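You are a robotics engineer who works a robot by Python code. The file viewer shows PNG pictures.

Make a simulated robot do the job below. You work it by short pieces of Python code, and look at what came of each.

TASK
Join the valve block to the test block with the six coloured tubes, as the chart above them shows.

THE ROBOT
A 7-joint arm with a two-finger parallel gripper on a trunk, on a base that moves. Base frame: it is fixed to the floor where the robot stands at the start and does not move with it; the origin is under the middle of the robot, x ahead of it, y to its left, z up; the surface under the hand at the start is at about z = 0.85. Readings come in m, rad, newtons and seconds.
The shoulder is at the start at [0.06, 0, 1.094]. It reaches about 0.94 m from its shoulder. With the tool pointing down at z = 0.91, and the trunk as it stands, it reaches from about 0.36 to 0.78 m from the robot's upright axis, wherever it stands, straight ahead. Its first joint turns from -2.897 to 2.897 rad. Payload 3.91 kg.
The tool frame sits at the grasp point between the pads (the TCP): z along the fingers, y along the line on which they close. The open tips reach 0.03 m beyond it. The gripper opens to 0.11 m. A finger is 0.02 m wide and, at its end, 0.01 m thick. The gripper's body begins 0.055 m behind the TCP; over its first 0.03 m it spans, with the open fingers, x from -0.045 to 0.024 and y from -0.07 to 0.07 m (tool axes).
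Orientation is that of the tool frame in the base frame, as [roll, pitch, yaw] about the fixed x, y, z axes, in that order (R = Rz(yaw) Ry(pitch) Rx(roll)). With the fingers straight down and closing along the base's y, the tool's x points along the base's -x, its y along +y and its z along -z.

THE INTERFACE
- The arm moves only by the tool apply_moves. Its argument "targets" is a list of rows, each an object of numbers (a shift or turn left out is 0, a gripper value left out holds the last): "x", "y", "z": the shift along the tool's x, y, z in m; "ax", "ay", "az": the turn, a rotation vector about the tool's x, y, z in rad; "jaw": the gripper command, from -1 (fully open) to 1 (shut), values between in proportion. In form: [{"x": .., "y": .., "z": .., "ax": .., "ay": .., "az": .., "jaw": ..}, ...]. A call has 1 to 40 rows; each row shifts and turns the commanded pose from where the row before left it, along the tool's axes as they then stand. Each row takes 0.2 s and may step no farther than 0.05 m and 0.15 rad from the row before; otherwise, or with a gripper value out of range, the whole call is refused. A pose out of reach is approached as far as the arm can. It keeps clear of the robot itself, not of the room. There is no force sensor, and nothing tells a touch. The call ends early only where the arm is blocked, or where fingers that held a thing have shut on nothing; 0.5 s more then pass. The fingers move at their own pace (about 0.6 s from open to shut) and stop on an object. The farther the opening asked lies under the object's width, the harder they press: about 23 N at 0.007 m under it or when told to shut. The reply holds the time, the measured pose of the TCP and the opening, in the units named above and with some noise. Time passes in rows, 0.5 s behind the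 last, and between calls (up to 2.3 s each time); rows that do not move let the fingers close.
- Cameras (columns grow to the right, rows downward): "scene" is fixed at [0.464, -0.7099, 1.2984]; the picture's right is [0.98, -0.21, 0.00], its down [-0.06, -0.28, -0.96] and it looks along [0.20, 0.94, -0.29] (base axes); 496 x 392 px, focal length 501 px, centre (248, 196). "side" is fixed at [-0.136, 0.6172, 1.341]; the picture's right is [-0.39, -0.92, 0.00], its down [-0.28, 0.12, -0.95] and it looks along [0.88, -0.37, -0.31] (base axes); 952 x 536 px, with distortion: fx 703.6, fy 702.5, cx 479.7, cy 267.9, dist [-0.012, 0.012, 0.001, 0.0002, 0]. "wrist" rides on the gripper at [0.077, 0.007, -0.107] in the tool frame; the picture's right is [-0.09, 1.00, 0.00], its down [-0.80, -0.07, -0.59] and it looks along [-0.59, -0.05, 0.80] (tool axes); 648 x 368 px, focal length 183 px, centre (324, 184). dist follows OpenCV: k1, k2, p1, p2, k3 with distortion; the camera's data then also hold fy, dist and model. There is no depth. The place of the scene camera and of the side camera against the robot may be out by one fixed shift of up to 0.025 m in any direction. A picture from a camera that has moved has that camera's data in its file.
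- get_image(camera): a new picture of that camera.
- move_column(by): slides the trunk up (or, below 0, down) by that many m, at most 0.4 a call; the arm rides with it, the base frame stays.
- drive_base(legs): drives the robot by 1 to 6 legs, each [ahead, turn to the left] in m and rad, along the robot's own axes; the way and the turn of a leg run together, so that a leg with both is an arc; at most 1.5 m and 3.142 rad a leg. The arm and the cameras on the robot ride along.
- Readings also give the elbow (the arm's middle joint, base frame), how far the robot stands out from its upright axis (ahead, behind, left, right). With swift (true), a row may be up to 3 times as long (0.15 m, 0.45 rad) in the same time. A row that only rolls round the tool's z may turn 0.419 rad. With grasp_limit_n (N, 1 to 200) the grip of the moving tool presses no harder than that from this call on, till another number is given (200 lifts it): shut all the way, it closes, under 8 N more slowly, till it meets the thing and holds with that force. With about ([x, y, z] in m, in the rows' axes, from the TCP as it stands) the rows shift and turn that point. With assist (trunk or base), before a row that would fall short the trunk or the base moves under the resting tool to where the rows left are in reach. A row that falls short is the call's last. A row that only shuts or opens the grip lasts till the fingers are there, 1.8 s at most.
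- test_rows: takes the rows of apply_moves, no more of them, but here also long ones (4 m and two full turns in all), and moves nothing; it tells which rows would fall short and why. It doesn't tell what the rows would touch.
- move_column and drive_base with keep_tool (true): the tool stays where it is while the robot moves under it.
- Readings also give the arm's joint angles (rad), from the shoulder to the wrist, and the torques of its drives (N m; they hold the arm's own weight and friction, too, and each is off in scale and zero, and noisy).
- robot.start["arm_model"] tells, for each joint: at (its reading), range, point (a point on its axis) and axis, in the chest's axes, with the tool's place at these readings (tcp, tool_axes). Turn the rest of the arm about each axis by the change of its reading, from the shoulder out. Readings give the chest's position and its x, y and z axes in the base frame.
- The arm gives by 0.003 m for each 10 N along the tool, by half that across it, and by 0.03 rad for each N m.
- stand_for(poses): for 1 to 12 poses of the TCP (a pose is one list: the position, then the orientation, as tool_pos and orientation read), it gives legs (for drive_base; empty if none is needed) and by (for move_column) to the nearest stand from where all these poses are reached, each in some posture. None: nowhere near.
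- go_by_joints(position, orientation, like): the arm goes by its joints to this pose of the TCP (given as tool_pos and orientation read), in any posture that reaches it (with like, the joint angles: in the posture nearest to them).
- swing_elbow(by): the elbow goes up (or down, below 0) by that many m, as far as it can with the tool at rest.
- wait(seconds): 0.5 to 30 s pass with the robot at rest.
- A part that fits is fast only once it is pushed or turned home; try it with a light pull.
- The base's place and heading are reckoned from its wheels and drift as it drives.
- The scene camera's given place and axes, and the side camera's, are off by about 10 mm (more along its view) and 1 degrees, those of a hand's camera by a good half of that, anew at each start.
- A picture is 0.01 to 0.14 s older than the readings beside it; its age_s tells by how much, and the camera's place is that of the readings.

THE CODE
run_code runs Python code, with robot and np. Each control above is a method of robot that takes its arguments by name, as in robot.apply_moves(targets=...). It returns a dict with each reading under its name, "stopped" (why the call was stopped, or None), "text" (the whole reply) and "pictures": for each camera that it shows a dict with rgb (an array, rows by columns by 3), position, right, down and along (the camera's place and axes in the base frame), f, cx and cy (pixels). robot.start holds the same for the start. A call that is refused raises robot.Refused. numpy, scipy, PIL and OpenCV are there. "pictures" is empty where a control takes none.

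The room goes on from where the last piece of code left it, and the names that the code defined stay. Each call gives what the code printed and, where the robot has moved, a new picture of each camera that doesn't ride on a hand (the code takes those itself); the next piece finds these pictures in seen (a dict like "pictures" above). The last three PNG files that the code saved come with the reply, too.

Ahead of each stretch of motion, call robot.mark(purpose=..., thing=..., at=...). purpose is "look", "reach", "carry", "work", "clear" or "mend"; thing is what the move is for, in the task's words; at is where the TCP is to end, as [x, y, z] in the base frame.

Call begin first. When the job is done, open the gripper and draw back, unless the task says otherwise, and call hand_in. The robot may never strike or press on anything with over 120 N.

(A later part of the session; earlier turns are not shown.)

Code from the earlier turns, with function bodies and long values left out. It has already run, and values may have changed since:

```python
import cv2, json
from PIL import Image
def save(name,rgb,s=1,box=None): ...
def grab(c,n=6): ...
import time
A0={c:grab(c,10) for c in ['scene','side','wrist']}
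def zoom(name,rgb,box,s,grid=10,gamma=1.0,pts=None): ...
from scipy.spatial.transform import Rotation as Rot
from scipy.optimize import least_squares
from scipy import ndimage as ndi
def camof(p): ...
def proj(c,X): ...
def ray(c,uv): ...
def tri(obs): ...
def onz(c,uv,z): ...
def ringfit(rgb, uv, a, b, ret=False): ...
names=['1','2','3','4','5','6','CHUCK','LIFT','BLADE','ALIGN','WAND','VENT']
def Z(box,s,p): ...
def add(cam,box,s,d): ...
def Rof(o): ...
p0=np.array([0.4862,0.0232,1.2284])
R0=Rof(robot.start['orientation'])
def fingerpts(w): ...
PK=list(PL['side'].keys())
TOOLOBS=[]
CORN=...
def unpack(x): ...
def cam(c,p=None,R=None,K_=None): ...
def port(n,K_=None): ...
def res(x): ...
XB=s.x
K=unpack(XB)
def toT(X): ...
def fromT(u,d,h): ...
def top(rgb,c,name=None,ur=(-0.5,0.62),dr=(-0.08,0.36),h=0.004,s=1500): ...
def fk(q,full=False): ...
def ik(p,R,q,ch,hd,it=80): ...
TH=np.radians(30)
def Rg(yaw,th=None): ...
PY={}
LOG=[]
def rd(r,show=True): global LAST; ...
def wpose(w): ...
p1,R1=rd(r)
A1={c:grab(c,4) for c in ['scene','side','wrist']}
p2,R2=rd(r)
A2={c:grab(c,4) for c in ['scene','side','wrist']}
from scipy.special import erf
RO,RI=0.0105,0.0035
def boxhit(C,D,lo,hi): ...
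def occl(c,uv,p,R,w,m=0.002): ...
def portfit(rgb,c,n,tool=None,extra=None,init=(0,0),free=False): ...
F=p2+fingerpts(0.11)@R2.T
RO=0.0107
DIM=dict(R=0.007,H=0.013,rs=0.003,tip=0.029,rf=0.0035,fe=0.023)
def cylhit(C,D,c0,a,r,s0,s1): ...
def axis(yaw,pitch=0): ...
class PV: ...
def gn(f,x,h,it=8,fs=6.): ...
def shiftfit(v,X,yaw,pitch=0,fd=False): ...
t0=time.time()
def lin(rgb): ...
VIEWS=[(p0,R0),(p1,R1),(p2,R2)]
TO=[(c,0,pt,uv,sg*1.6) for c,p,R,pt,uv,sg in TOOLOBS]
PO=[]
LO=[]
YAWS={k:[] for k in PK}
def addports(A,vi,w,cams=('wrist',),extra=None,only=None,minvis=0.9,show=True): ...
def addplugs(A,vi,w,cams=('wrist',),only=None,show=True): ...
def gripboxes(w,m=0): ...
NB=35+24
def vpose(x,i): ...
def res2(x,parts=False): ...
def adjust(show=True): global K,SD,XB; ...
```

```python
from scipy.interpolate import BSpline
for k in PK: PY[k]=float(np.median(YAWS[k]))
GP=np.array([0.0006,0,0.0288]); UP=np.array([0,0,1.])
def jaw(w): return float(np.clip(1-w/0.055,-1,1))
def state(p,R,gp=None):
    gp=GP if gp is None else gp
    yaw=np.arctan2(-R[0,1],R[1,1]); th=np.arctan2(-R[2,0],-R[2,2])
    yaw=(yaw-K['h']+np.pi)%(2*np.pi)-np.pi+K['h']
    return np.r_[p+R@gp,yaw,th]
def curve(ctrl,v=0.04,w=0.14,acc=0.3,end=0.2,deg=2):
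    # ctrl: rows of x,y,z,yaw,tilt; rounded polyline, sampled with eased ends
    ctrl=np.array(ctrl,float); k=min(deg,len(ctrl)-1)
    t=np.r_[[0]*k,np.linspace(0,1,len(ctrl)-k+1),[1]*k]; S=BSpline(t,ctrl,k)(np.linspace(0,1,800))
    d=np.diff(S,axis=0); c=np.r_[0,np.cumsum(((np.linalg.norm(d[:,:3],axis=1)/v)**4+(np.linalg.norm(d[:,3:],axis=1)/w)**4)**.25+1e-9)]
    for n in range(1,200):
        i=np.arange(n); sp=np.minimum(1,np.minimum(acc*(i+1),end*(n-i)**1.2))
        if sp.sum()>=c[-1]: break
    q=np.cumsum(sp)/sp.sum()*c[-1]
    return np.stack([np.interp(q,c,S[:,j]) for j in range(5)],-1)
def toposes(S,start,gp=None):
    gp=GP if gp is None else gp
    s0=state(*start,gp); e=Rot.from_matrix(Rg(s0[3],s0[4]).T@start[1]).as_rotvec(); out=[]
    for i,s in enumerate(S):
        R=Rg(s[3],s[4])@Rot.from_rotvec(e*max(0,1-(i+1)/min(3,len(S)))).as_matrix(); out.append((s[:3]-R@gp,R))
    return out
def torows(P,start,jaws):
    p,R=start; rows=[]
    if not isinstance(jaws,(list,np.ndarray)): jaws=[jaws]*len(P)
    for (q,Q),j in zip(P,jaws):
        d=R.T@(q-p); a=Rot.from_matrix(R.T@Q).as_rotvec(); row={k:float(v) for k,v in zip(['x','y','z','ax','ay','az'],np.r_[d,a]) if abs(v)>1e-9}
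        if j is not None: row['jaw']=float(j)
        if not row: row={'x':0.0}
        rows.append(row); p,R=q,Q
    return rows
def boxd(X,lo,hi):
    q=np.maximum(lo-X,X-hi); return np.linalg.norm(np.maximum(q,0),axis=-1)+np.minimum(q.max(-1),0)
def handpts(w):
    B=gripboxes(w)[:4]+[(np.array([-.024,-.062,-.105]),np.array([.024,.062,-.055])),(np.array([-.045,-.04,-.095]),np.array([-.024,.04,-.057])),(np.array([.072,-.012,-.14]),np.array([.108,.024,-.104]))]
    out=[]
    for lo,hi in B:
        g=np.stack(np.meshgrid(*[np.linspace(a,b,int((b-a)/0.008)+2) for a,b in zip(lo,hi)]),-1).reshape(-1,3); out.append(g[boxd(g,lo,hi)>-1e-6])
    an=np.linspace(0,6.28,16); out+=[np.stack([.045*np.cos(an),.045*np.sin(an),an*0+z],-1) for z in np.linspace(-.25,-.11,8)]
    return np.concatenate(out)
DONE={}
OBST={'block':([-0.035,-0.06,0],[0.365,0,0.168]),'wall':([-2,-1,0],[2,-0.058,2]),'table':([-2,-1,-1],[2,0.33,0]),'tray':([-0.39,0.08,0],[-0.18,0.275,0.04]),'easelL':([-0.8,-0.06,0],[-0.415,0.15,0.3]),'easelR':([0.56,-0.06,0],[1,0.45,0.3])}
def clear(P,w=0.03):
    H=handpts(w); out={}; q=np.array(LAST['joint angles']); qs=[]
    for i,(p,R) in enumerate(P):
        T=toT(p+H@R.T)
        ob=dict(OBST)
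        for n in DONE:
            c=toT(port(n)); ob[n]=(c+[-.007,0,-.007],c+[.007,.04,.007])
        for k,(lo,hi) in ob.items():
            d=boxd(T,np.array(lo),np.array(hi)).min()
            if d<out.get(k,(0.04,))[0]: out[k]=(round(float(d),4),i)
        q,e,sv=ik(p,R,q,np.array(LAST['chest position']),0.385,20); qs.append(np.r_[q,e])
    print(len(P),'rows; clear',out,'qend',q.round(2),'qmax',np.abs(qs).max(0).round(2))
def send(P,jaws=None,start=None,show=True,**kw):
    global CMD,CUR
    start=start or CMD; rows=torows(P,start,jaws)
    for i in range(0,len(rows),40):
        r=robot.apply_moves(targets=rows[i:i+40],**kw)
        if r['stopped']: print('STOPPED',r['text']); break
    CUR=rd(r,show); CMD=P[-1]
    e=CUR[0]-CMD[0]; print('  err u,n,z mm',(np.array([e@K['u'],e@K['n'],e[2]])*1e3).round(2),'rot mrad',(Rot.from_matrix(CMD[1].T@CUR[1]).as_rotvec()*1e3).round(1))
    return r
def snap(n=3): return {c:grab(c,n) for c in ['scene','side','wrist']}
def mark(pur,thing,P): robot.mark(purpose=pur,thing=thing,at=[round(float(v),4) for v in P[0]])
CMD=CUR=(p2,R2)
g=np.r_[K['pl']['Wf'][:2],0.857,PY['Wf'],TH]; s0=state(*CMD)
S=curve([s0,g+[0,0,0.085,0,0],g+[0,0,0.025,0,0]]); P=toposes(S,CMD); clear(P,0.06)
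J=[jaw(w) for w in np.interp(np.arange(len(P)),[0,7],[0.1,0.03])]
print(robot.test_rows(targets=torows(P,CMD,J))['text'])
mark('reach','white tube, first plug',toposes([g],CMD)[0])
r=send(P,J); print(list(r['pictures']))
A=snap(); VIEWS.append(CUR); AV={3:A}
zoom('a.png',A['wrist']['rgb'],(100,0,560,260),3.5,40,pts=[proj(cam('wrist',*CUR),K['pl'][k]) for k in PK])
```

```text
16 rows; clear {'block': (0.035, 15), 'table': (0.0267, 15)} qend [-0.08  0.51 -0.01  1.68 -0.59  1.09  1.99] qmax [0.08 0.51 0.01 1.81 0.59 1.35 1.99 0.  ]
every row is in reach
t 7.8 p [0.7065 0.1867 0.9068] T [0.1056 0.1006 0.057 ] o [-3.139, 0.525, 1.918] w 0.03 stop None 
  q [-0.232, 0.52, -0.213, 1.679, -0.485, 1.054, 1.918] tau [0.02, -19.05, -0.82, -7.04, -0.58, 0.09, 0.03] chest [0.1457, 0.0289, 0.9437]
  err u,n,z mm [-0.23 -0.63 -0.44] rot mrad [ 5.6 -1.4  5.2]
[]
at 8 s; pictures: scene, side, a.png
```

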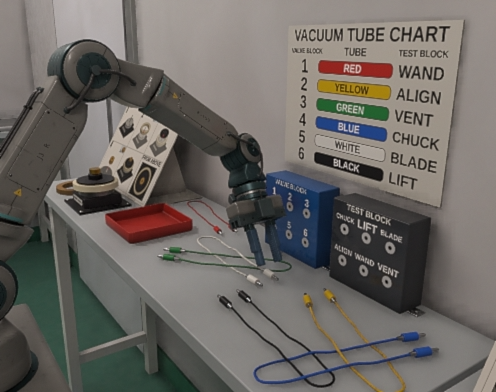

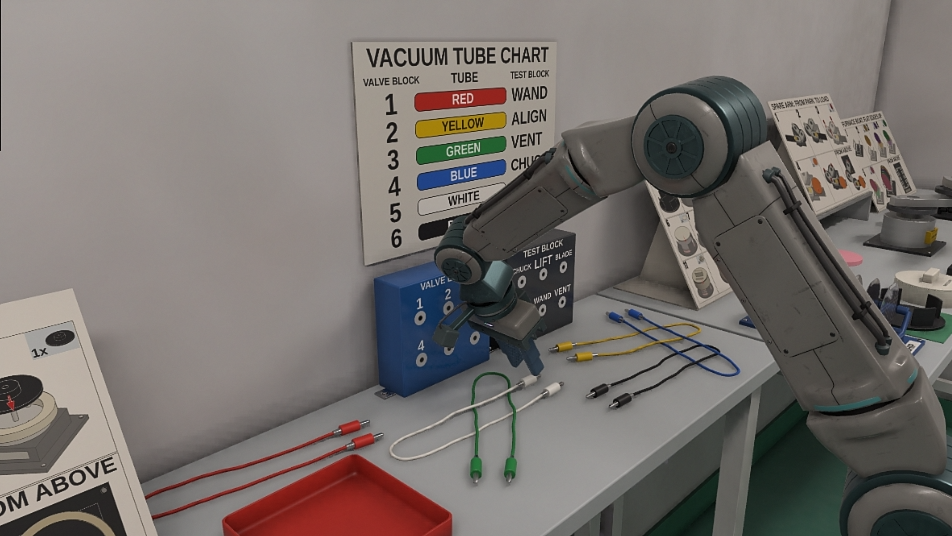

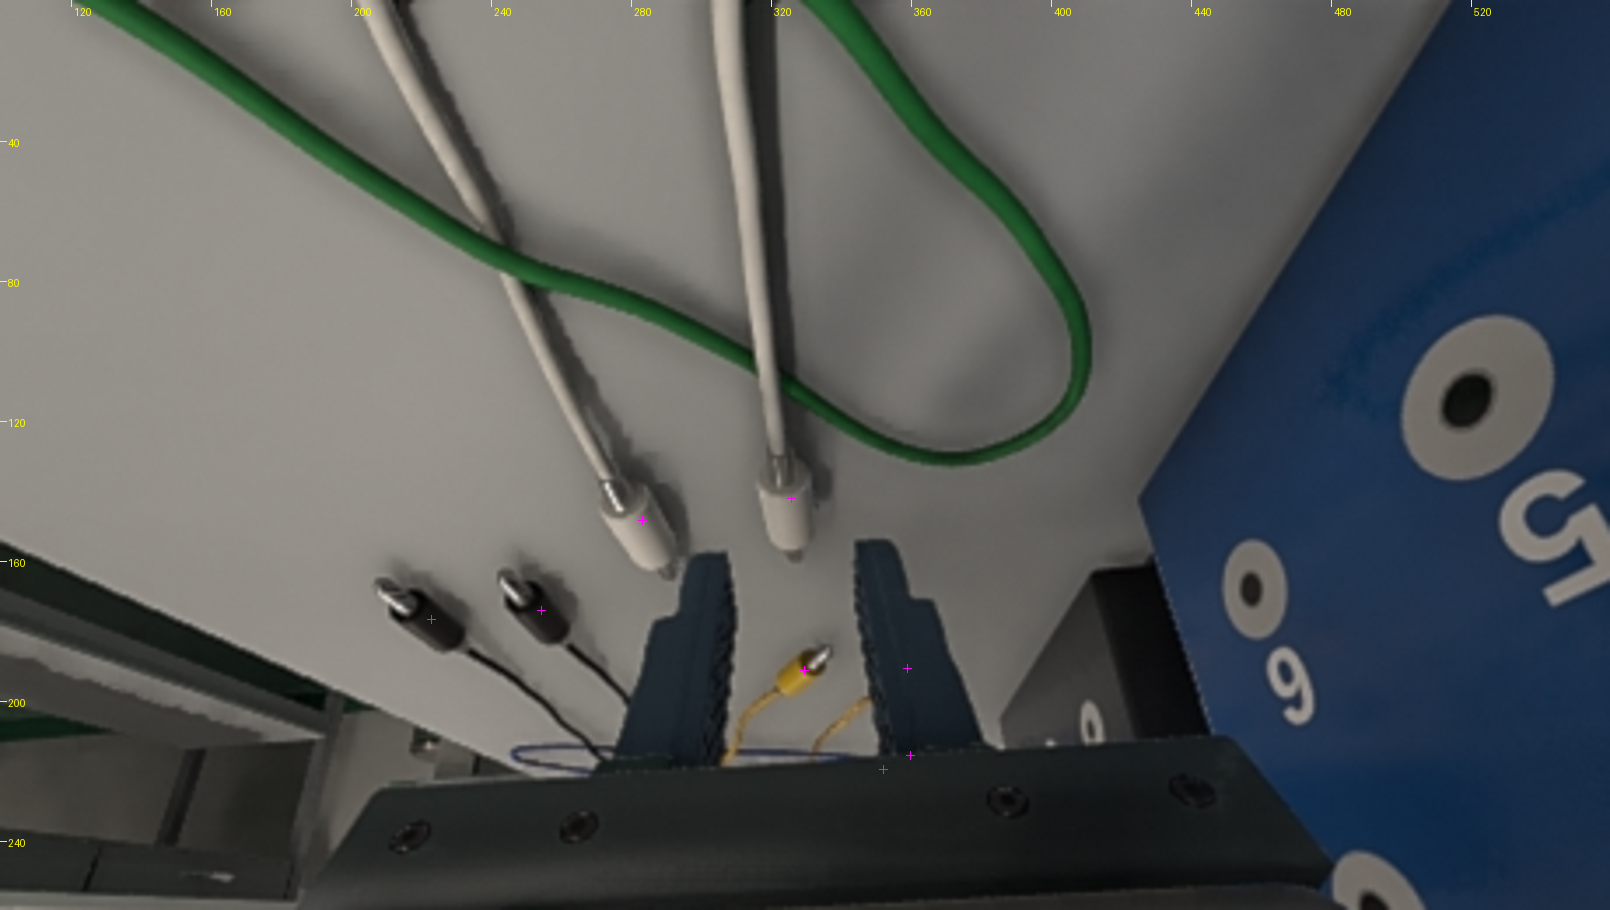

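```python
def addports(A,vi,w,cams=('wrist',),extra=None,only=None,minvis=0.9,show=True,pose=None):
    p,R=pose or VIEWS[vi]
    for c in cams:
        L=lin(A[c]['rgb'])
        for n in (only or names):
            o=portfit(L,cam(c,p,R),n,(p,R,w),extra)
            if o and o['vis']>=minvis and o['co'][1]>o['co'][0]*2.5+5 and np.abs(o['d']).max()<8:
                sz=np.linalg.norm(proj(cam(c,p,R),port(n)+UP*RO)-o['uv']+o['d'])
                PO.append((c,vi,n,o['uv'],0.07 if c!='wrist' else max(0.13,sz*0.015)))
                if show: print(vi,c,n,o['p'][:3].round(2),round(o['vis'],2),round(o['rms'],1))
addports(A,3,0.03,only=['5','6']); addplugs(A,3,0.03,only=['Wf','Wn','Kf','Kn','Yn'])
adjust()
pw,Rw=wpose(A['wrist']); print(pw-CUR[0],Rot.from_matrix(CUR[1].T@Rw).as_rotvec())
rr=res2(XB,True); print(rr['ports'][-4:],rr['plugs'][-10:],rr['views'].reshape(-1,6).round(1))
V=vpose(XB,3);F=V[0]+fingerpts(0.03)@V[1].T
zoom('a.png',A['wrist']['rgb'],(260,110,400,225),9,20,gamma=0.7,pts=proj(cam('wrist',*V),F))
zoom('b.png',A['side']['rgb'],(490,330,580,405),10,10,gamma=0.7,pts=proj(K['side'],F))
zoom('c.png',A['scene']['rgb'],(230,220,300,295),10,10,gamma=0.7,pts=proj(K['scene'],F))
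```

```text
3 wrist 5 [-6.24  4.18  0.89] 1.0 5.6
3 wrist 6 [-3.15  1.94  0.63] 1.0 5.0
3 wrist Wf [  1.34  -1.75 -69.08   6.38  12.65] 4.5
3 wrist Wn [  1.39  -2.43 -66.16   5.62  13.24] 8.4
3 wrist Kf [  0.53  -0.9  109.02   7.06  12.17] 7.7
3 wrist Kn [  0.37  -0.83 109.25   7.    12.16] 9.1
3 wrist Yn [ 1.68 -1.14 80.89  6.46 12.61] 6.6
{'prior': 0.76, 'views': 0.57, 'tool': 0.56, 'ports': 0.51, 'plugs': 0.94, 'corn': 0.85}
he [ 6.  -1.5 -5.6 -6.6 -0.3 -4.5] [0.5 0.4 0.6 1.1 2.  2.3]
o,h,zt,pu,pv,hp [0.7579 0.3218 0.8998 0.3928 0.8506 0.0549 0.0648 0.0064] [0.6 0.6 0.5 2.9 0.6 0.1 0.1 0.3] f [0.0002 0.0013 0.0002 0.0008] drift [-0.002  -0.0007 -0.0006] last view [ 0.15  0.29 -0.   -0.95  0.83  0.25]
[ 0.0008 -0.001   0.    ] [-0.0021 -0.001  -0.0002]
[ 0.1613 -0.0024 -0.4565  0.5456] [-0.355  -1.1302  1.713  -5.0204 -0.6638  2.1396 -0.2782  2.1756  0.6604 -0.1579] [[-0.1 -0.   1.3  0.1 -0.6  0. ]
 [ 0.3 -0.5 -0.8 -0.2  0.9 -0.4]
 [-0.8 -0.4 -0.3  0.2  0.6 -0.3]
 [ 0.5  1.  -0.  -0.8  0.7  0.2]]
at 8 s; pictures: a.png, b.png, c.png
```

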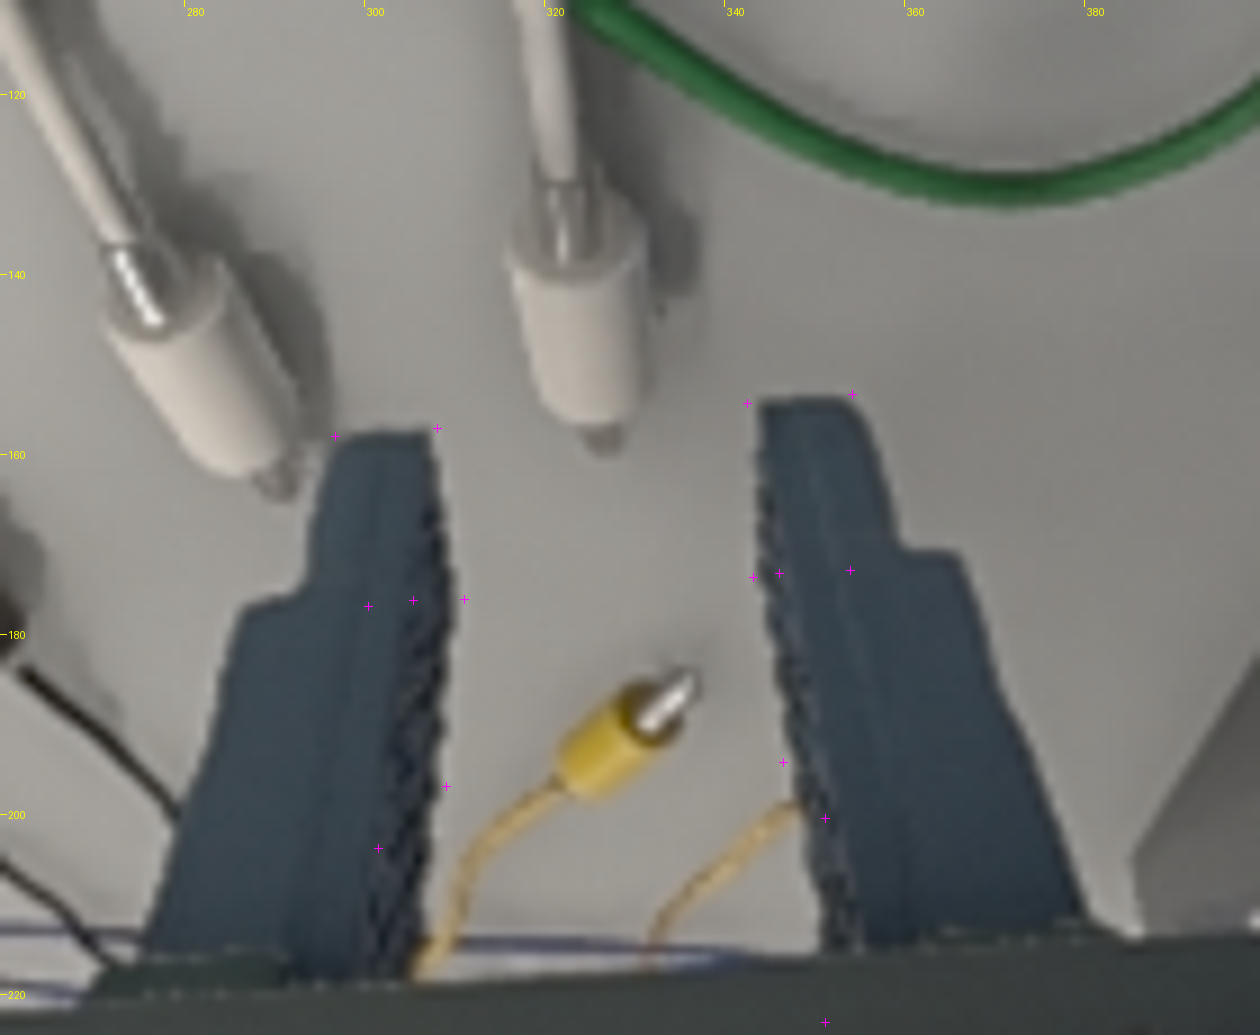

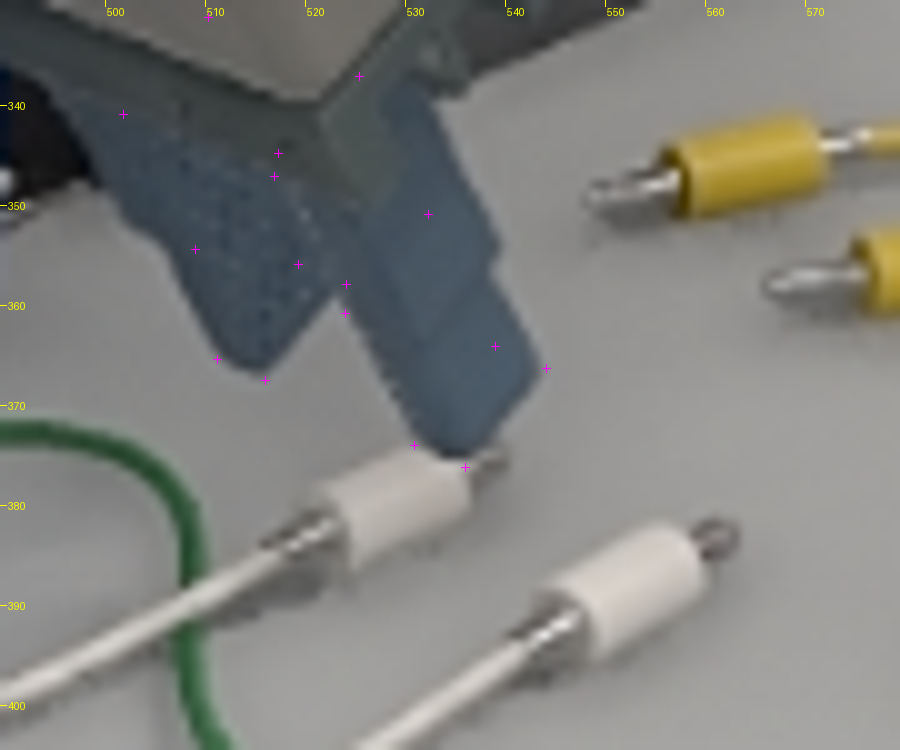

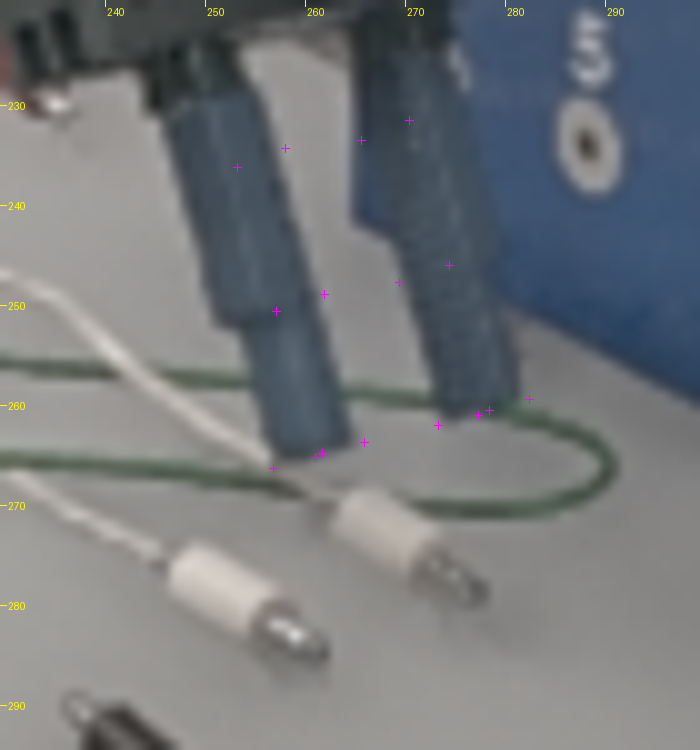

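```python
LO=[o for o in LO if not(o[1]==3 and o[2]=='Wn')]; adjust(False)
def pre(n,d=0.036): return np.r_[port(n)-d*K['n'],K['h'],TH]
def W(u,d,h,yaw,th=None): return np.r_[fromT(np.array(u),np.array(d),h),yaw,TH if th is None else th]
def grip(g,show=True):
    S=curve([state(*CMD),g],v=0.025); P=toposes(S,CMD)
    return send(P+[P[-1]],[None]*len(P)+[1.0],grasp_limit_n=200,show=show)
g=np.r_[K['pl']['Wf'][:2],0.8575,PY['Wf'],TH]
r=grip(g); AG=snap(2); PG=CUR
zoom('a.png',AG['wrist']['rgb'],(260,110,400,225),6,20,gamma=0.7)
if 0.009<r['width']<0.016:
    s0=state(*CMD); e=pre('5')
    S=curve([s0,s0+[0,0,0.04,0,0],pre('5',0.075),e]); P=toposes(S,CMD); clear(P,0.014)
    mark('carry','white tube, first plug to valve block port 5',toposes([pre('5',0.013)],CMD)[0])
    r=send(P); A=snap(); VIEWS.append(CUR); AV[len(VIEWS)-1]=A
def wire(X,a,full=True):
    l=np.cross(UP,a);l/=np.linalg.norm(l);m=np.cross(a,l);an=np.linspace(0,2*np.pi,20)
    ci=lambda s,r:X+a*s+r*(np.outer(np.cos(an),l)+np.outer(np.sin(an),m))
    return [ci(-.013,.007),ci(.013,.007),ci(.029,.001)]
def tri3(name,A,X,pose,lines=(),half=0.035,px=520,gamma=0.75):
    from PIL import ImageDraw
    out=Image.new('RGB',(3*px,px))
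    for i,c in enumerate(['side','wrist','scene']):
        cc=cam(c,*pose); uv=proj(cc,X); h=int(half*cc['fx']/((X-cc['C'])@cc['R'][2]))+1
        box=(int(uv[0])-h,int(uv[1])-h,int(uv[0])+h,int(uv[1])+h); s=px/(2*h); im=zoom(None,A[c]['rgb'],box,s,0,gamma); d=ImageDraw.Draw(im)
        for L in lines:
            for q in (proj(cc,L)-box[:2]+.5)*s: d.ellipse([q[0]-1,q[1]-1,q[0]+1,q[1]+1],fill=(255,0,255))
        out.paste(im,(i*px,0))
    if name: out.save(name)
    return out
X=CUR[0]+CUR[1]@GP
tri3('b.png',A,X+0.015*K['n'],CUR,wire(X,K['n'])+[port('5')[None]])
```

```text
t 9.4 p [0.7051 0.1879 0.8814] T [0.1035 0.1002 0.0309] o [-3.139, 0.524, 1.923] w 0.0128 stop None 
  q [-0.237, 0.552, -0.218, 1.71, -0.494, 0.997, 1.944] tau [0.61, -18.21, -1.17, -7.36, -0.37, 0.17, -0.01] chest [0.1456, 0.0288, 0.9437]
  err u,n,z mm [-2.35 -0.27 -1.34] rot mrad [ 3.1 -0.4  0.8]
15 rows; clear {'block': (0.0267, 14), 'table': (0.0127, 0)} qend [ 0.04  0.35  0.01  1.88  0.04  0.39 -0.07] qmax [0.09 0.52 0.02 1.99 0.69 1.05 2.   0.  ]
t 12.9 p [0.7323 0.2522 0.9226] T [0.0545 0.0504 0.0721] o [3.137, 0.519, -2.753] w 0.0127 stop None 
  q [0.326, 0.374, 0.363, 1.878, -0.286, 0.403, 0.208] tau [-0.1, -16.18, 0.92, -7.28, -0.13, -0.78, 0.08] chest [0.1457, 0.0288, 0.9437]
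  err u,n,z mm [-0.42 -0.57 -2.42] rot mrad [-2.5  4.6  3.7]
at 13 s; pictures: scene, side, a.png, b.png
```

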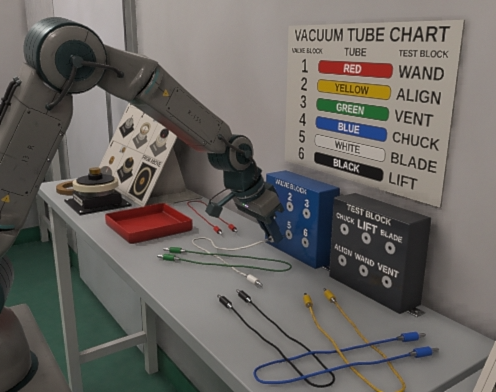

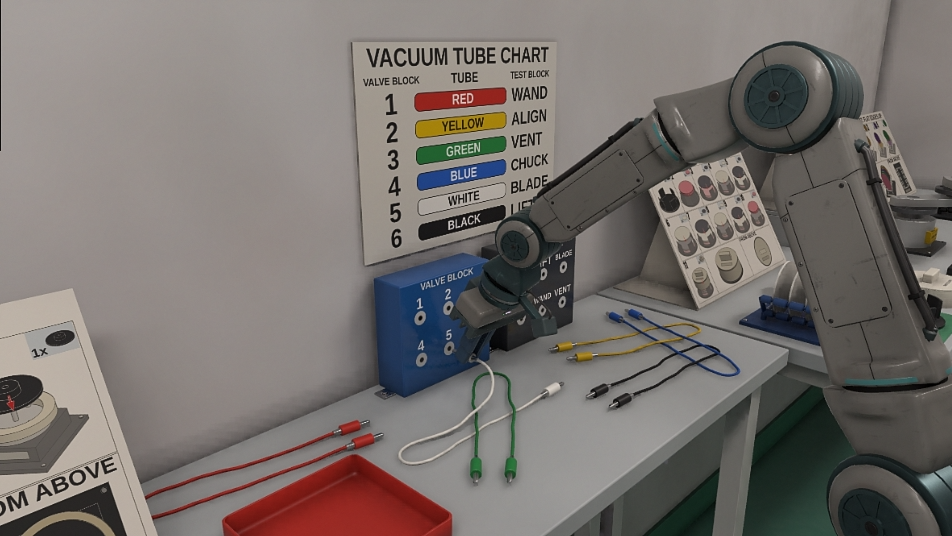

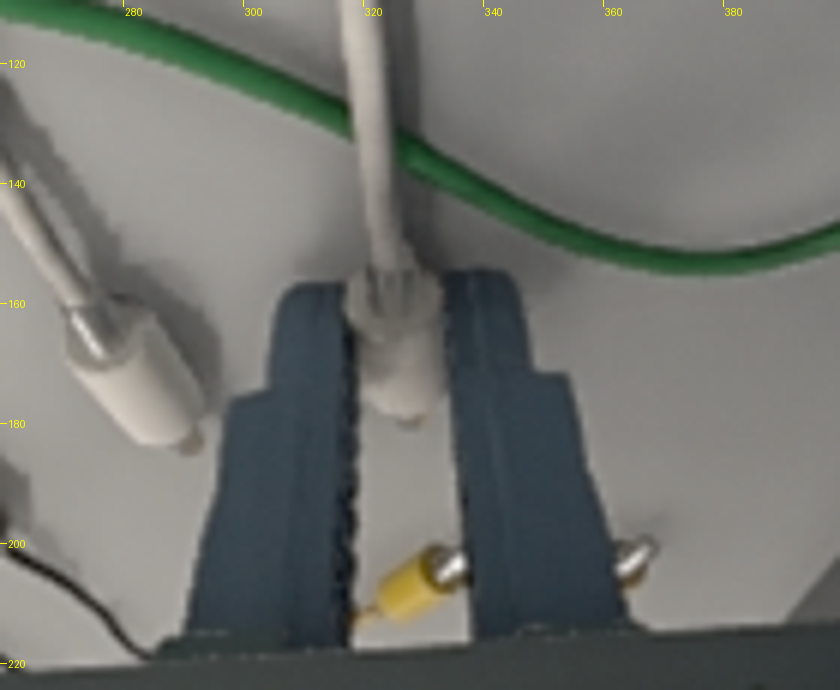

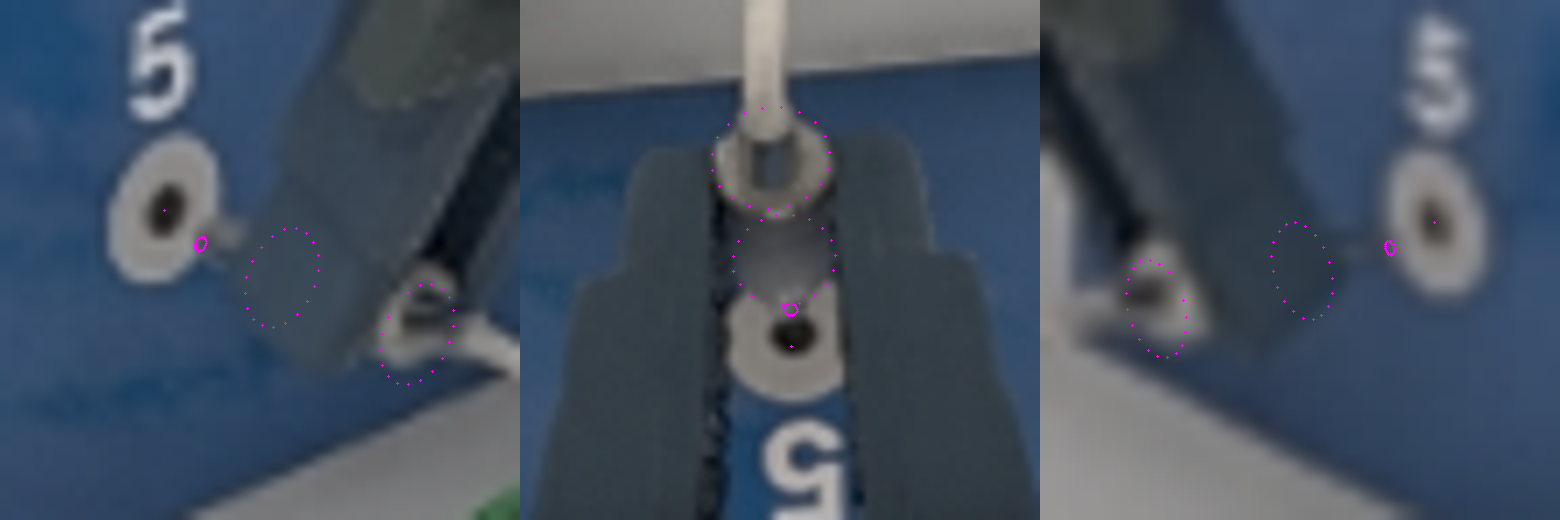

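```python
pw,Rw=wpose(A['wrist']); print('wpose',pw-CUR[0],Rot.from_matrix(CUR[1].T@Rw).as_rotvec())
pw,Rw=wpose(AG['wrist']); print('wpose grip',pw-PG[0],Rot.from_matrix(PG[1].T@Rw).as_rotvec())
for l in LOG:
    Rb=np.array(l['chest axes']).T; p,R=fk(np.array(l['joint angles'])); print(l['t'],((Rb@p+l['chest position']-l['tool_pos'])*1e3).round(1))
addports(A,4,0.0127,only=['4','6','ALIGN','WAND','VENT']); addports(A,4,0.0127,only=['5'],minvis=0.3,extra=lambda c,UV:np.isfinite(cylhit(c['C'],ray(c,UV),X,K['n'],0.009,-0.015,0.017)[0]))
adjust()
rr=res2(XB,True); print(rr['ports'][-12:],rr['views'].reshape(-1,6).round(1))
zoom('a.png',A['wrist']['rgb'],(0,0,648,260),2.6,40,gamma=0.7)
tri3('b.png',A,X+0.015*K['n'],CUR,gamma=0.55)
```

```text
wpose [ 0.0018 -0.0006  0.0013] [-0.0045 -0.0025  0.0017]
wpose grip [ 0.0005 -0.0028  0.0009] [-0.001  -0.0027  0.0024]
1.8 [ 0.1 -0.5 -1. ]
4.2 [ 0.5  0.8 -0.1]
7.8 [ 0.7  1.3 -0.3]
9.4 [ 0.8 -0.3 -0.4]
12.9 [0.4 1.  1.1]
4 wrist 4 [ 0.08 -1.51  0.59] 1.0 4.5
4 wrist 6 [ 0.54 -1.53  0.56] 1.0 4.6
4 wrist ALIGN [ 0.68 -1.51  0.52] 1.0 6.0
4 wrist WAND [ 0.57 -1.55  0.79] 1.0 6.5
4 wrist VENT [ 0.52 -1.48  0.66] 1.0 7.0
{'prior': 0.77, 'views': 0.97, 'tool': 0.55, 'ports': 0.48, 'plugs': 0.76, 'corn': 0.85}
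he [ 6.  -1.9 -6.1 -7.5 -2.  -3.4] [0.4 0.3 0.5 1.1 1.4 1.4]
o,h,zt,pu,pv,hp [0.7579 0.3221 0.8993 0.3937 0.85   0.0549 0.0649 0.0064] [0.4 0.4 0.5 1.8 0.6 0.1 0.1 0.3] f [-0.001   0.0022  0.0007  0.0012] drift [-0.0019 -0.001  -0.0009] last view [ 0.17 -0.11  1.11  0.25 -0.41  0.33]
[-0.3185 -0.0602  0.4461  0.4562 -0.5948  0.3501 -0.5149  0.0414  0.2123  0.2607  0.2333 -0.1838] [[-0.1 -0.   1.  -0.  -0.6  0. ]
 [ 0.2 -0.5 -0.9 -0.3  0.9 -0.9]
 [-1.2 -0.2 -0.8 -0.   0.7 -0.9]
 [ 0.4  1.3 -1.4 -0.6  1.   1.1]
 [ 0.6 -0.4  3.7  0.2 -0.3  0.3]]
at 13 s; pictures: a.png, b.png
```

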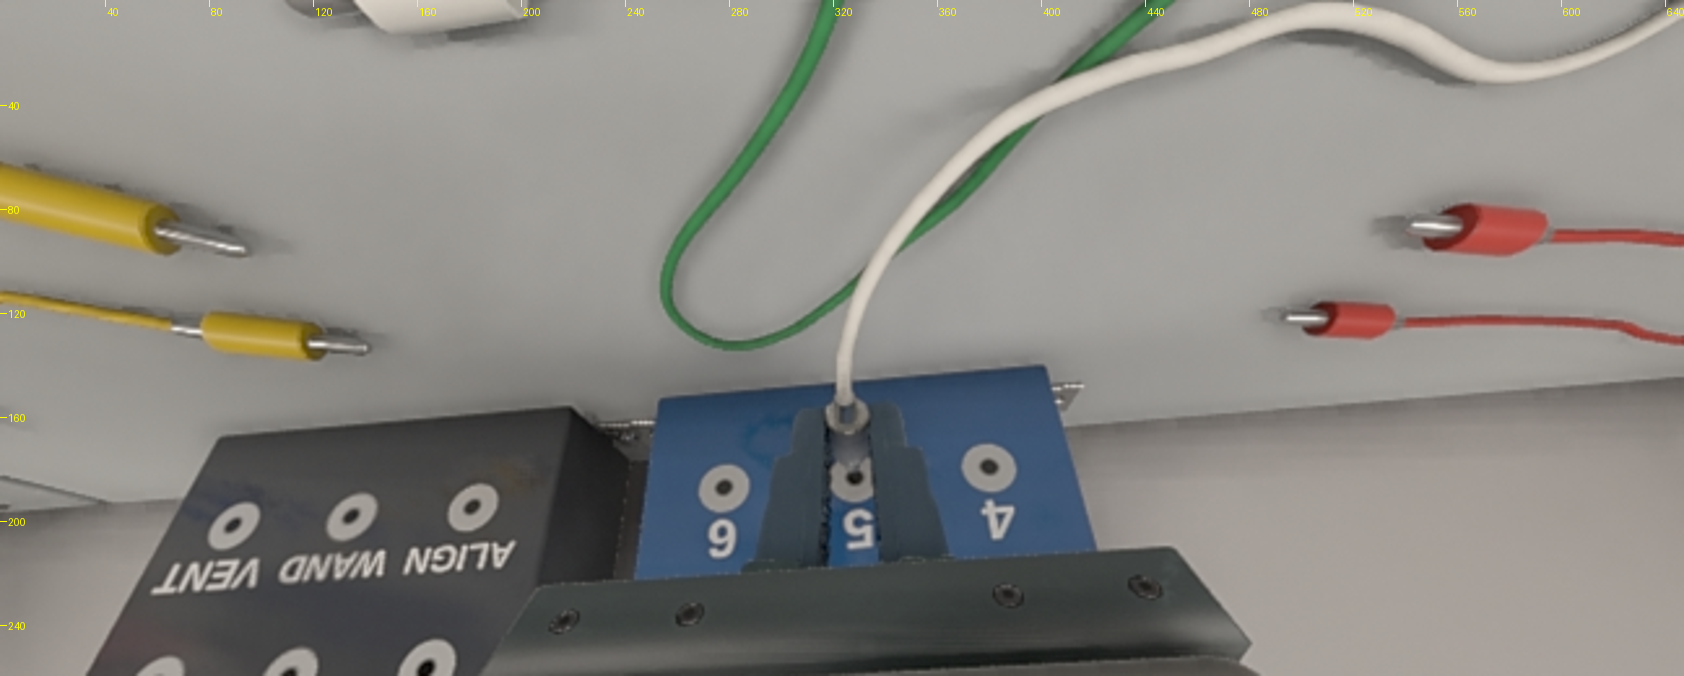

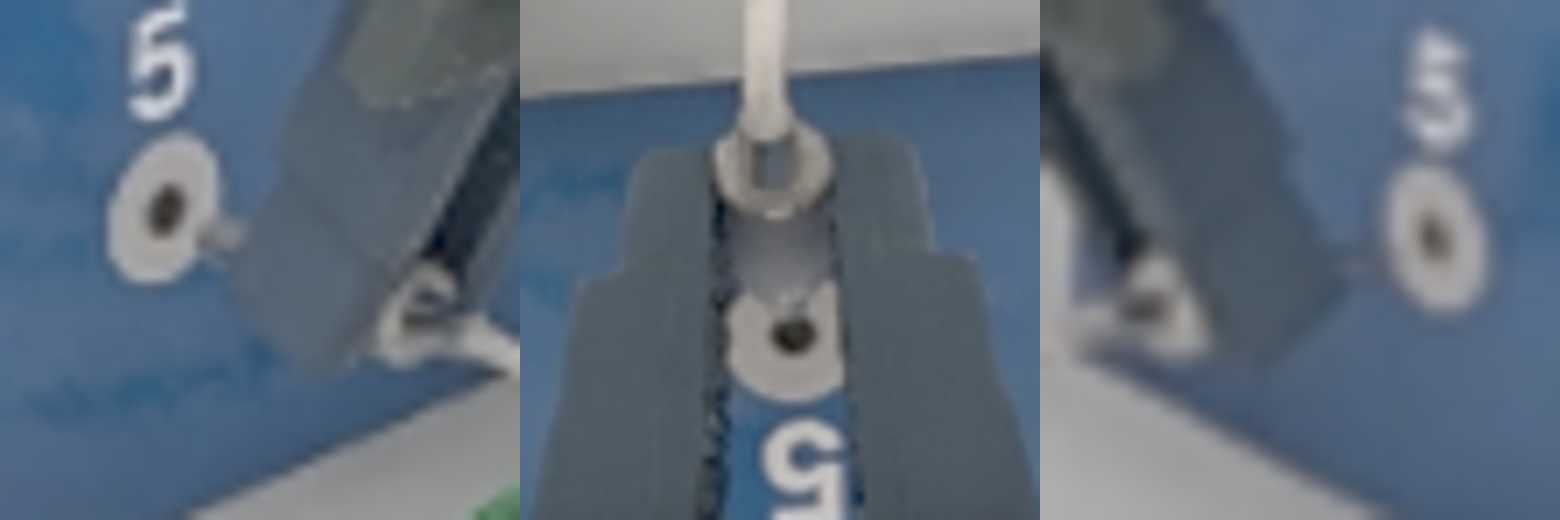

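```python
import inspect
_res2=res2
def res2(x,parts=False):
    r=_res2(x,True); r['views']=(x[NB+3:].reshape(-1,6)/([0.0006]*3+[0.0018]*3)).ravel()
    return r if parts else np.concatenate(list(r.values()))
addplugs(A,4,0.0127,only=['Yf','Rf','Rn'])
adjust()
def unz(e): return (np.array([e@K['u'],e@K['n'],e[2]])*1e3).round(2)
def inhand(A,V,w,pt=None,x0=(0,0,0,0,0),cams=('side','wrist','scene'),sg=(0.001,0.0008,0.03,0.0003,0.012),show=True):
    p,R=V; f=R@np.array([-np.cos(TH),0,np.sin(TH)]); up=R@np.array([-np.sin(TH),0,-np.cos(TH)]); l=R[:,1]; X0=p+R@GP
    def g(x):
        a=f+x[2]*up+x[4]*l; return X0+x[0]*f+x[1]*up+x[3]*l,a/np.linalg.norm(a)
    vs=[PV(lin(A[c]['rgb']),cam(c,p,R),*g(x0),(p,R,w+0.001),pt,ss=4) for c in cams]
    for v in vs: v.I=v.I*(60/np.percentile(v.I[v.w].max(-1),95))
    x=np.array(x0,float)
    for i in range(2):
        x,rms,s_=gn(lambda x:np.concatenate([v.res(*g(x)) for v in vs]+[np.repeat((x-x0)/np.array(sg)*2,12)]),x,np.array([2e-4,2e-4,0.012,2e-4,0.012]),6)
        for v in vs: v.setmask(*g(x))
    if show: print('in hand fwd,up,pitch,lat,yaw',(x*[1e3,1e3,57.3,1e3,57.3]).round(2),(s_*[1e3,1e3,57.3,1e3,57.3]).round(2),round(rms,1))
    inhand.vs=vs
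    return g(x)
V=vpose(XB,4)
for cs in [('side',),('wrist',),('scene',),('side','wrist','scene')]:
    Xh,ah=inhand(A,V,0.0127,'5',cams=cs); print(cs,'tip-port',unz(Xh+0.029*ah-port('5')))
print('grasp-time offset',Rg(PY['Wf'],0).T@(np.r_[K['pl']['Wf'][:2],0.857]-PG[0]-PG[1]@GP)*[-1e3,1e3,-1e3])
tri3('a.png',A,X+0.012*K['n'],V,wire(Xh,ah)+[port('5')[None]],gamma=0.55,half=0.03)
out=Image.new('RGB',(1500,900))
for i,v in enumerate(inhand.vs):
    for j,im in enumerate([v.I,v.res(Xh,ah,img=True)]):
        out.paste(Image.fromarray((np.clip(im/100,0,1)**0.4*255).astype(np.uint8)).resize((im.shape[1]*9,im.shape[0]*9),Image.NEAREST),(i*500,j*450))
out.save('b.png')
```

```text
4 wrist Yf [ 0.16  0.99 92.67  6.63 12.82] 8.2
4 wrist Rf [  0.78   1.27 -78.67   6.61  12.74] 7.6
4 wrist Rn [  0.99   1.48 -78.95   6.82  12.75] 8.0
{'prior': 0.73, 'views': 0.7, 'tool': 0.49, 'ports': 0.47, 'plugs': 0.76, 'corn': 0.85}
he [ 5.6 -1.8 -6.  -7.4 -1.7 -4.2] [0.5 0.4 0.6 1.3 1.9 1.8]
o,h,zt,pu,pv,hp [0.7585 0.3222 0.8992 0.3924 0.8498 0.055  0.0649 0.0064] [0.6 0.5 0.6 2.5 0.7 0.1 0.1 0.3] f [0.     0.0015 0.0002 0.0003] drift [-0.0021 -0.0002 -0.0017] last view [-0.03 -0.48  1.18  1.07  0.36  1.86]
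in hand fwd,up,pitch,lat,yaw [ 0.57  0.42 -1.16 -0.21 -0.01] [0.26 0.17 0.47 0.18 0.38] 3.1
('side',) tip-port [ 0.19 -7.82 -0.98]
in hand fwd,up,pitch,lat,yaw [ 2.51 -0.79 -1.66 -0.13 -0.24] [0.26 0.14 0.29 0.06 0.23] 4.8
('wrist',) tip-port [ 0.22 -5.89 -2.45]
in hand fwd,up,pitch,lat,yaw [ 1.48  0.47 -1.43 -0.01  0.39] [0.17 0.16 0.51 0.15 0.34] 2.3
('scene',) tip-port [-0.21 -6.91 -1.07]
in hand fwd,up,pitch,lat,yaw [ 1.22 -0.04 -2.14 -0.11 -0.39] [0.12 0.07 0.21 0.05 0.18] 4.2
('side', 'wrist', 'scene') tip-port [ 0.28 -7.19 -1.94]
grasp-time offset [2.3284 0.6826 0.8359]
at 13 s; pictures: a.png, b.png
```

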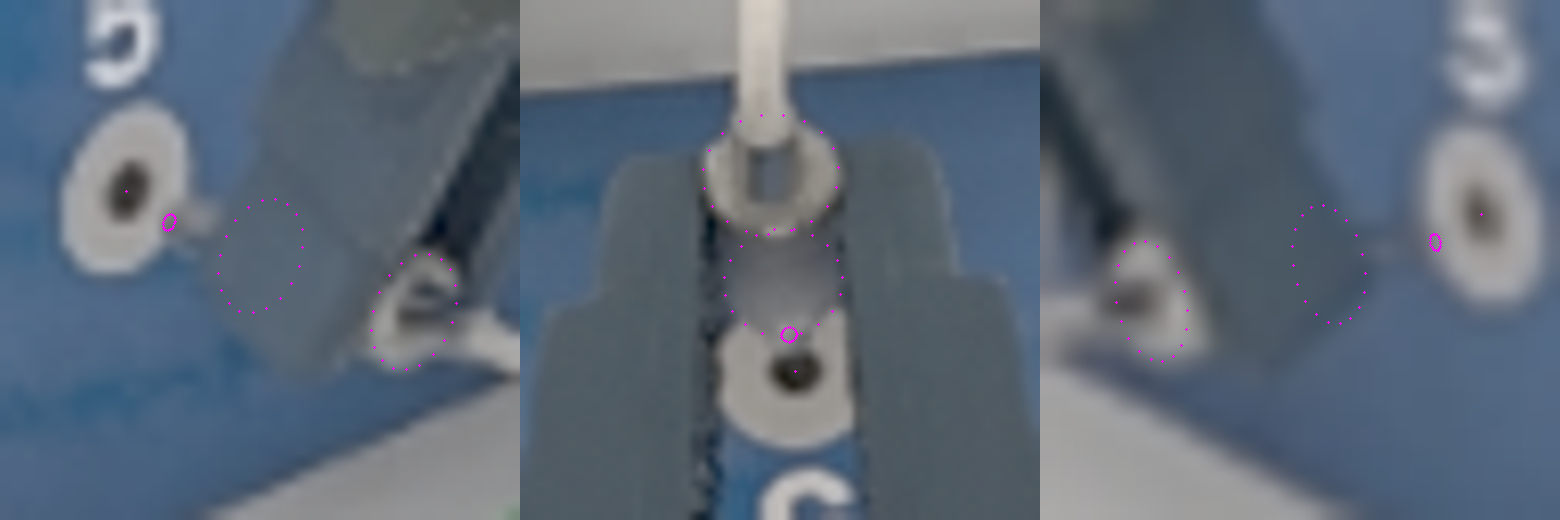

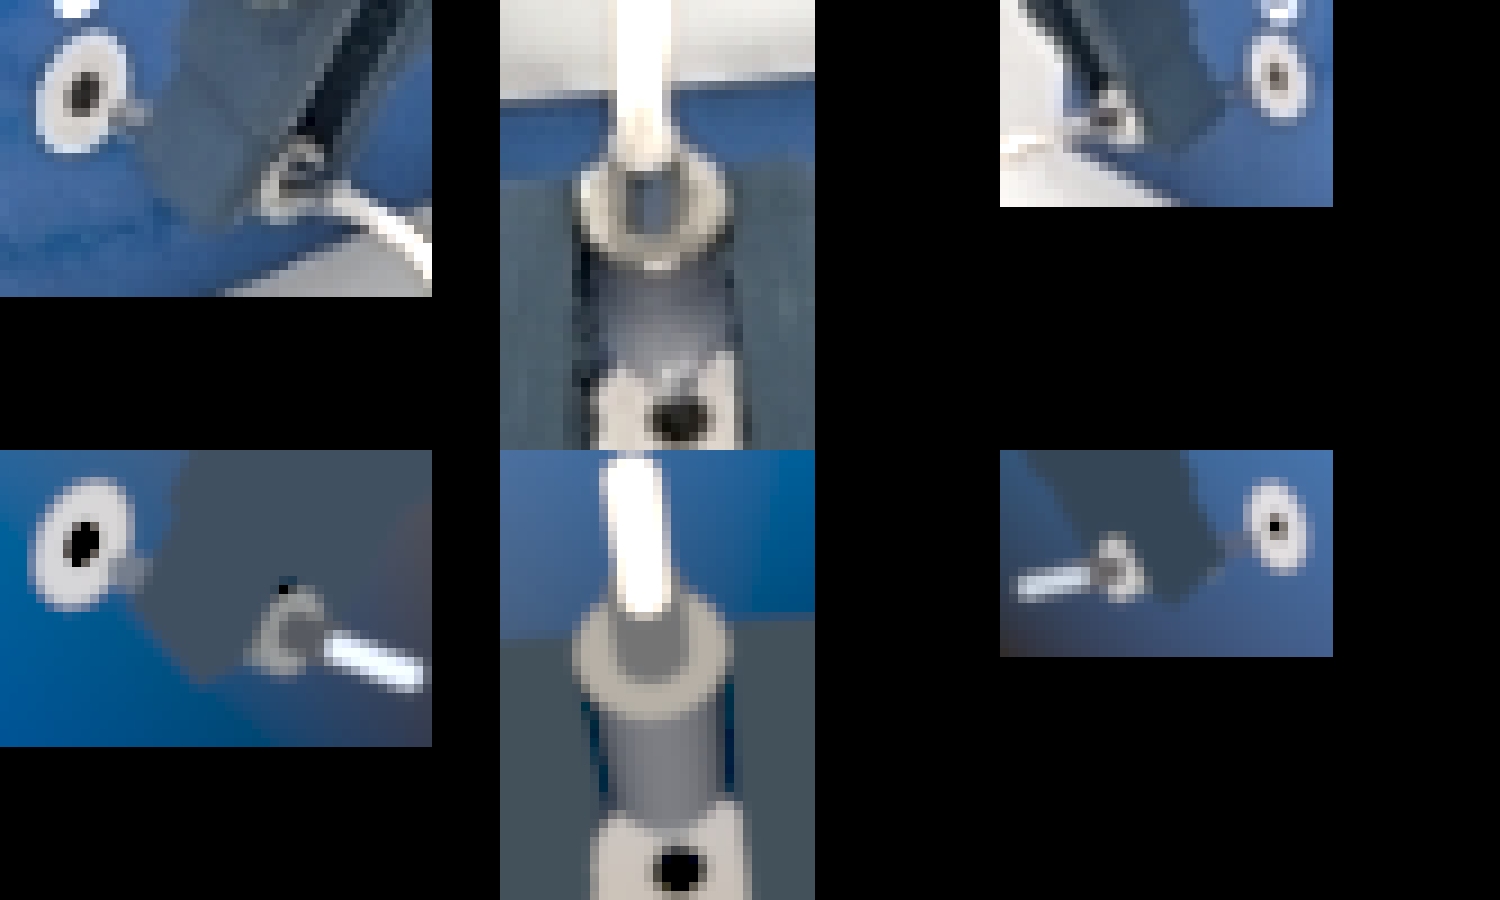

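```python
def insert_poses(V,Xh,ah,n,depths,kp=1.0):
    # depths: of the tip inside the face (16 mm is home)
    p,R=V; tip=R.T@(Xh+0.029*ah-p); rv=np.cross(ah,K['n'])*kp
    Q=Rot.from_rotvec(rv).as_matrix()@R
    return [(port(n)+d*K['n']-Q@tip,Q) for d in depths]
def locate(A,w,only=None,show=True,keep=True):
    VIEWS.append(CUR); vi=len(VIEWS)-1; AV[vi]=A; n0=len(PO)
    addports(A,vi,w,only=only or [n for n in names if n not in DONE],show=False)
    obs=PO[n0:]; p,R=CUR
    def f(x): 
        c=cam('wrist',p+x[:3],Rot.from_rotvec(x[3:]).as_matrix()@R)
        return np.concatenate([(proj(c,port(n))-uv)/s for _,_,n,uv,s in obs]+[x/([0.0007]*3+[0.0018]*3)])
    s=least_squares(f,np.zeros(6),x_scale=1e-3,loss='soft_l1',f_scale=2)
    if show: print('located by',[o[2] for o in obs],unz(s.x[:3]),(s.x[3:]*1e3).round(1),'res',s.fun[:-6].round(1))
    if not keep: del PO[n0:]; VIEWS.pop()
    return p+s.x[:3],Rot.from_rotvec(s.x[3:]).as_matrix()@R
ah=axis(K['h'],np.radians(-1.3)); Xh=port('5')+0.0001*K['u']-0.0072*K['n']-0.0013*UP-0.029*ah
HELD=(V[1].T@(Xh-V[0]),V[1].T@ah)
P=insert_poses(V,Xh,ah,'5',[-0.005,-0.002,0.001,0.004,0.007])
mark('work','white tube, press plug into valve block port 5',insert_poses(V,Xh,ah,'5',[0.016])[0])
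r=send(P,start=V); A=snap(); V=locate(A,0.0127,['4','6','ALIGN','WAND','VENT'])
Xh,ah=V[0]+V[1]@HELD[0],V[1]@HELD[1]; print('tip by hand',unz(Xh+0.029*ah-port('5')))
X2,a2=inhand(A,V,0.0127,'5'); print(unz(X2+0.029*a2-port('5')))
tri3('a.png',A,Xh+0.012*K['n'],V,wire(Xh,ah)+[port('5')[None]],gamma=0.55,half=0.03)
```

```text
t 14.3 p [0.7436 0.2577 0.9242] T [0.0539 0.0384 0.0744] o [3.141, 0.539, -2.746] w 0.0127 stop None 
  q [0.307, 0.396, 0.346, 1.847, -0.302, 0.394, 0.218] tau [0.62, -17.18, 1.34, -10.29, -0.2, -1.56, 0.04] chest [0.1454, 0.0288, 0.9437]
  err u,n,z mm [-1.09 -0.86  0.12] rot mrad [ 2.4  2.8 -5. ]
located by ['4', '6', 'ALIGN', 'WAND', 'VENT'] [ 0.94 -0.66 -0.28] [-0.2  0.1 -1.8] res [-0.2  0.   0.3 -0.  -0.2 -0.2  0.1  0.2 -0.2 -0.1]
tip by hand [-0.09  5.4  -0.29]
in hand fwd,up,pitch,lat,yaw [ 1.1   0.35 -1.46 -0.09 -0.48] [0.11 0.06 0.18 0.04 0.16] 4.8
[ 0.13  5.31 -0.2 ]
at 14 s; pictures: scene, side, a.png
```

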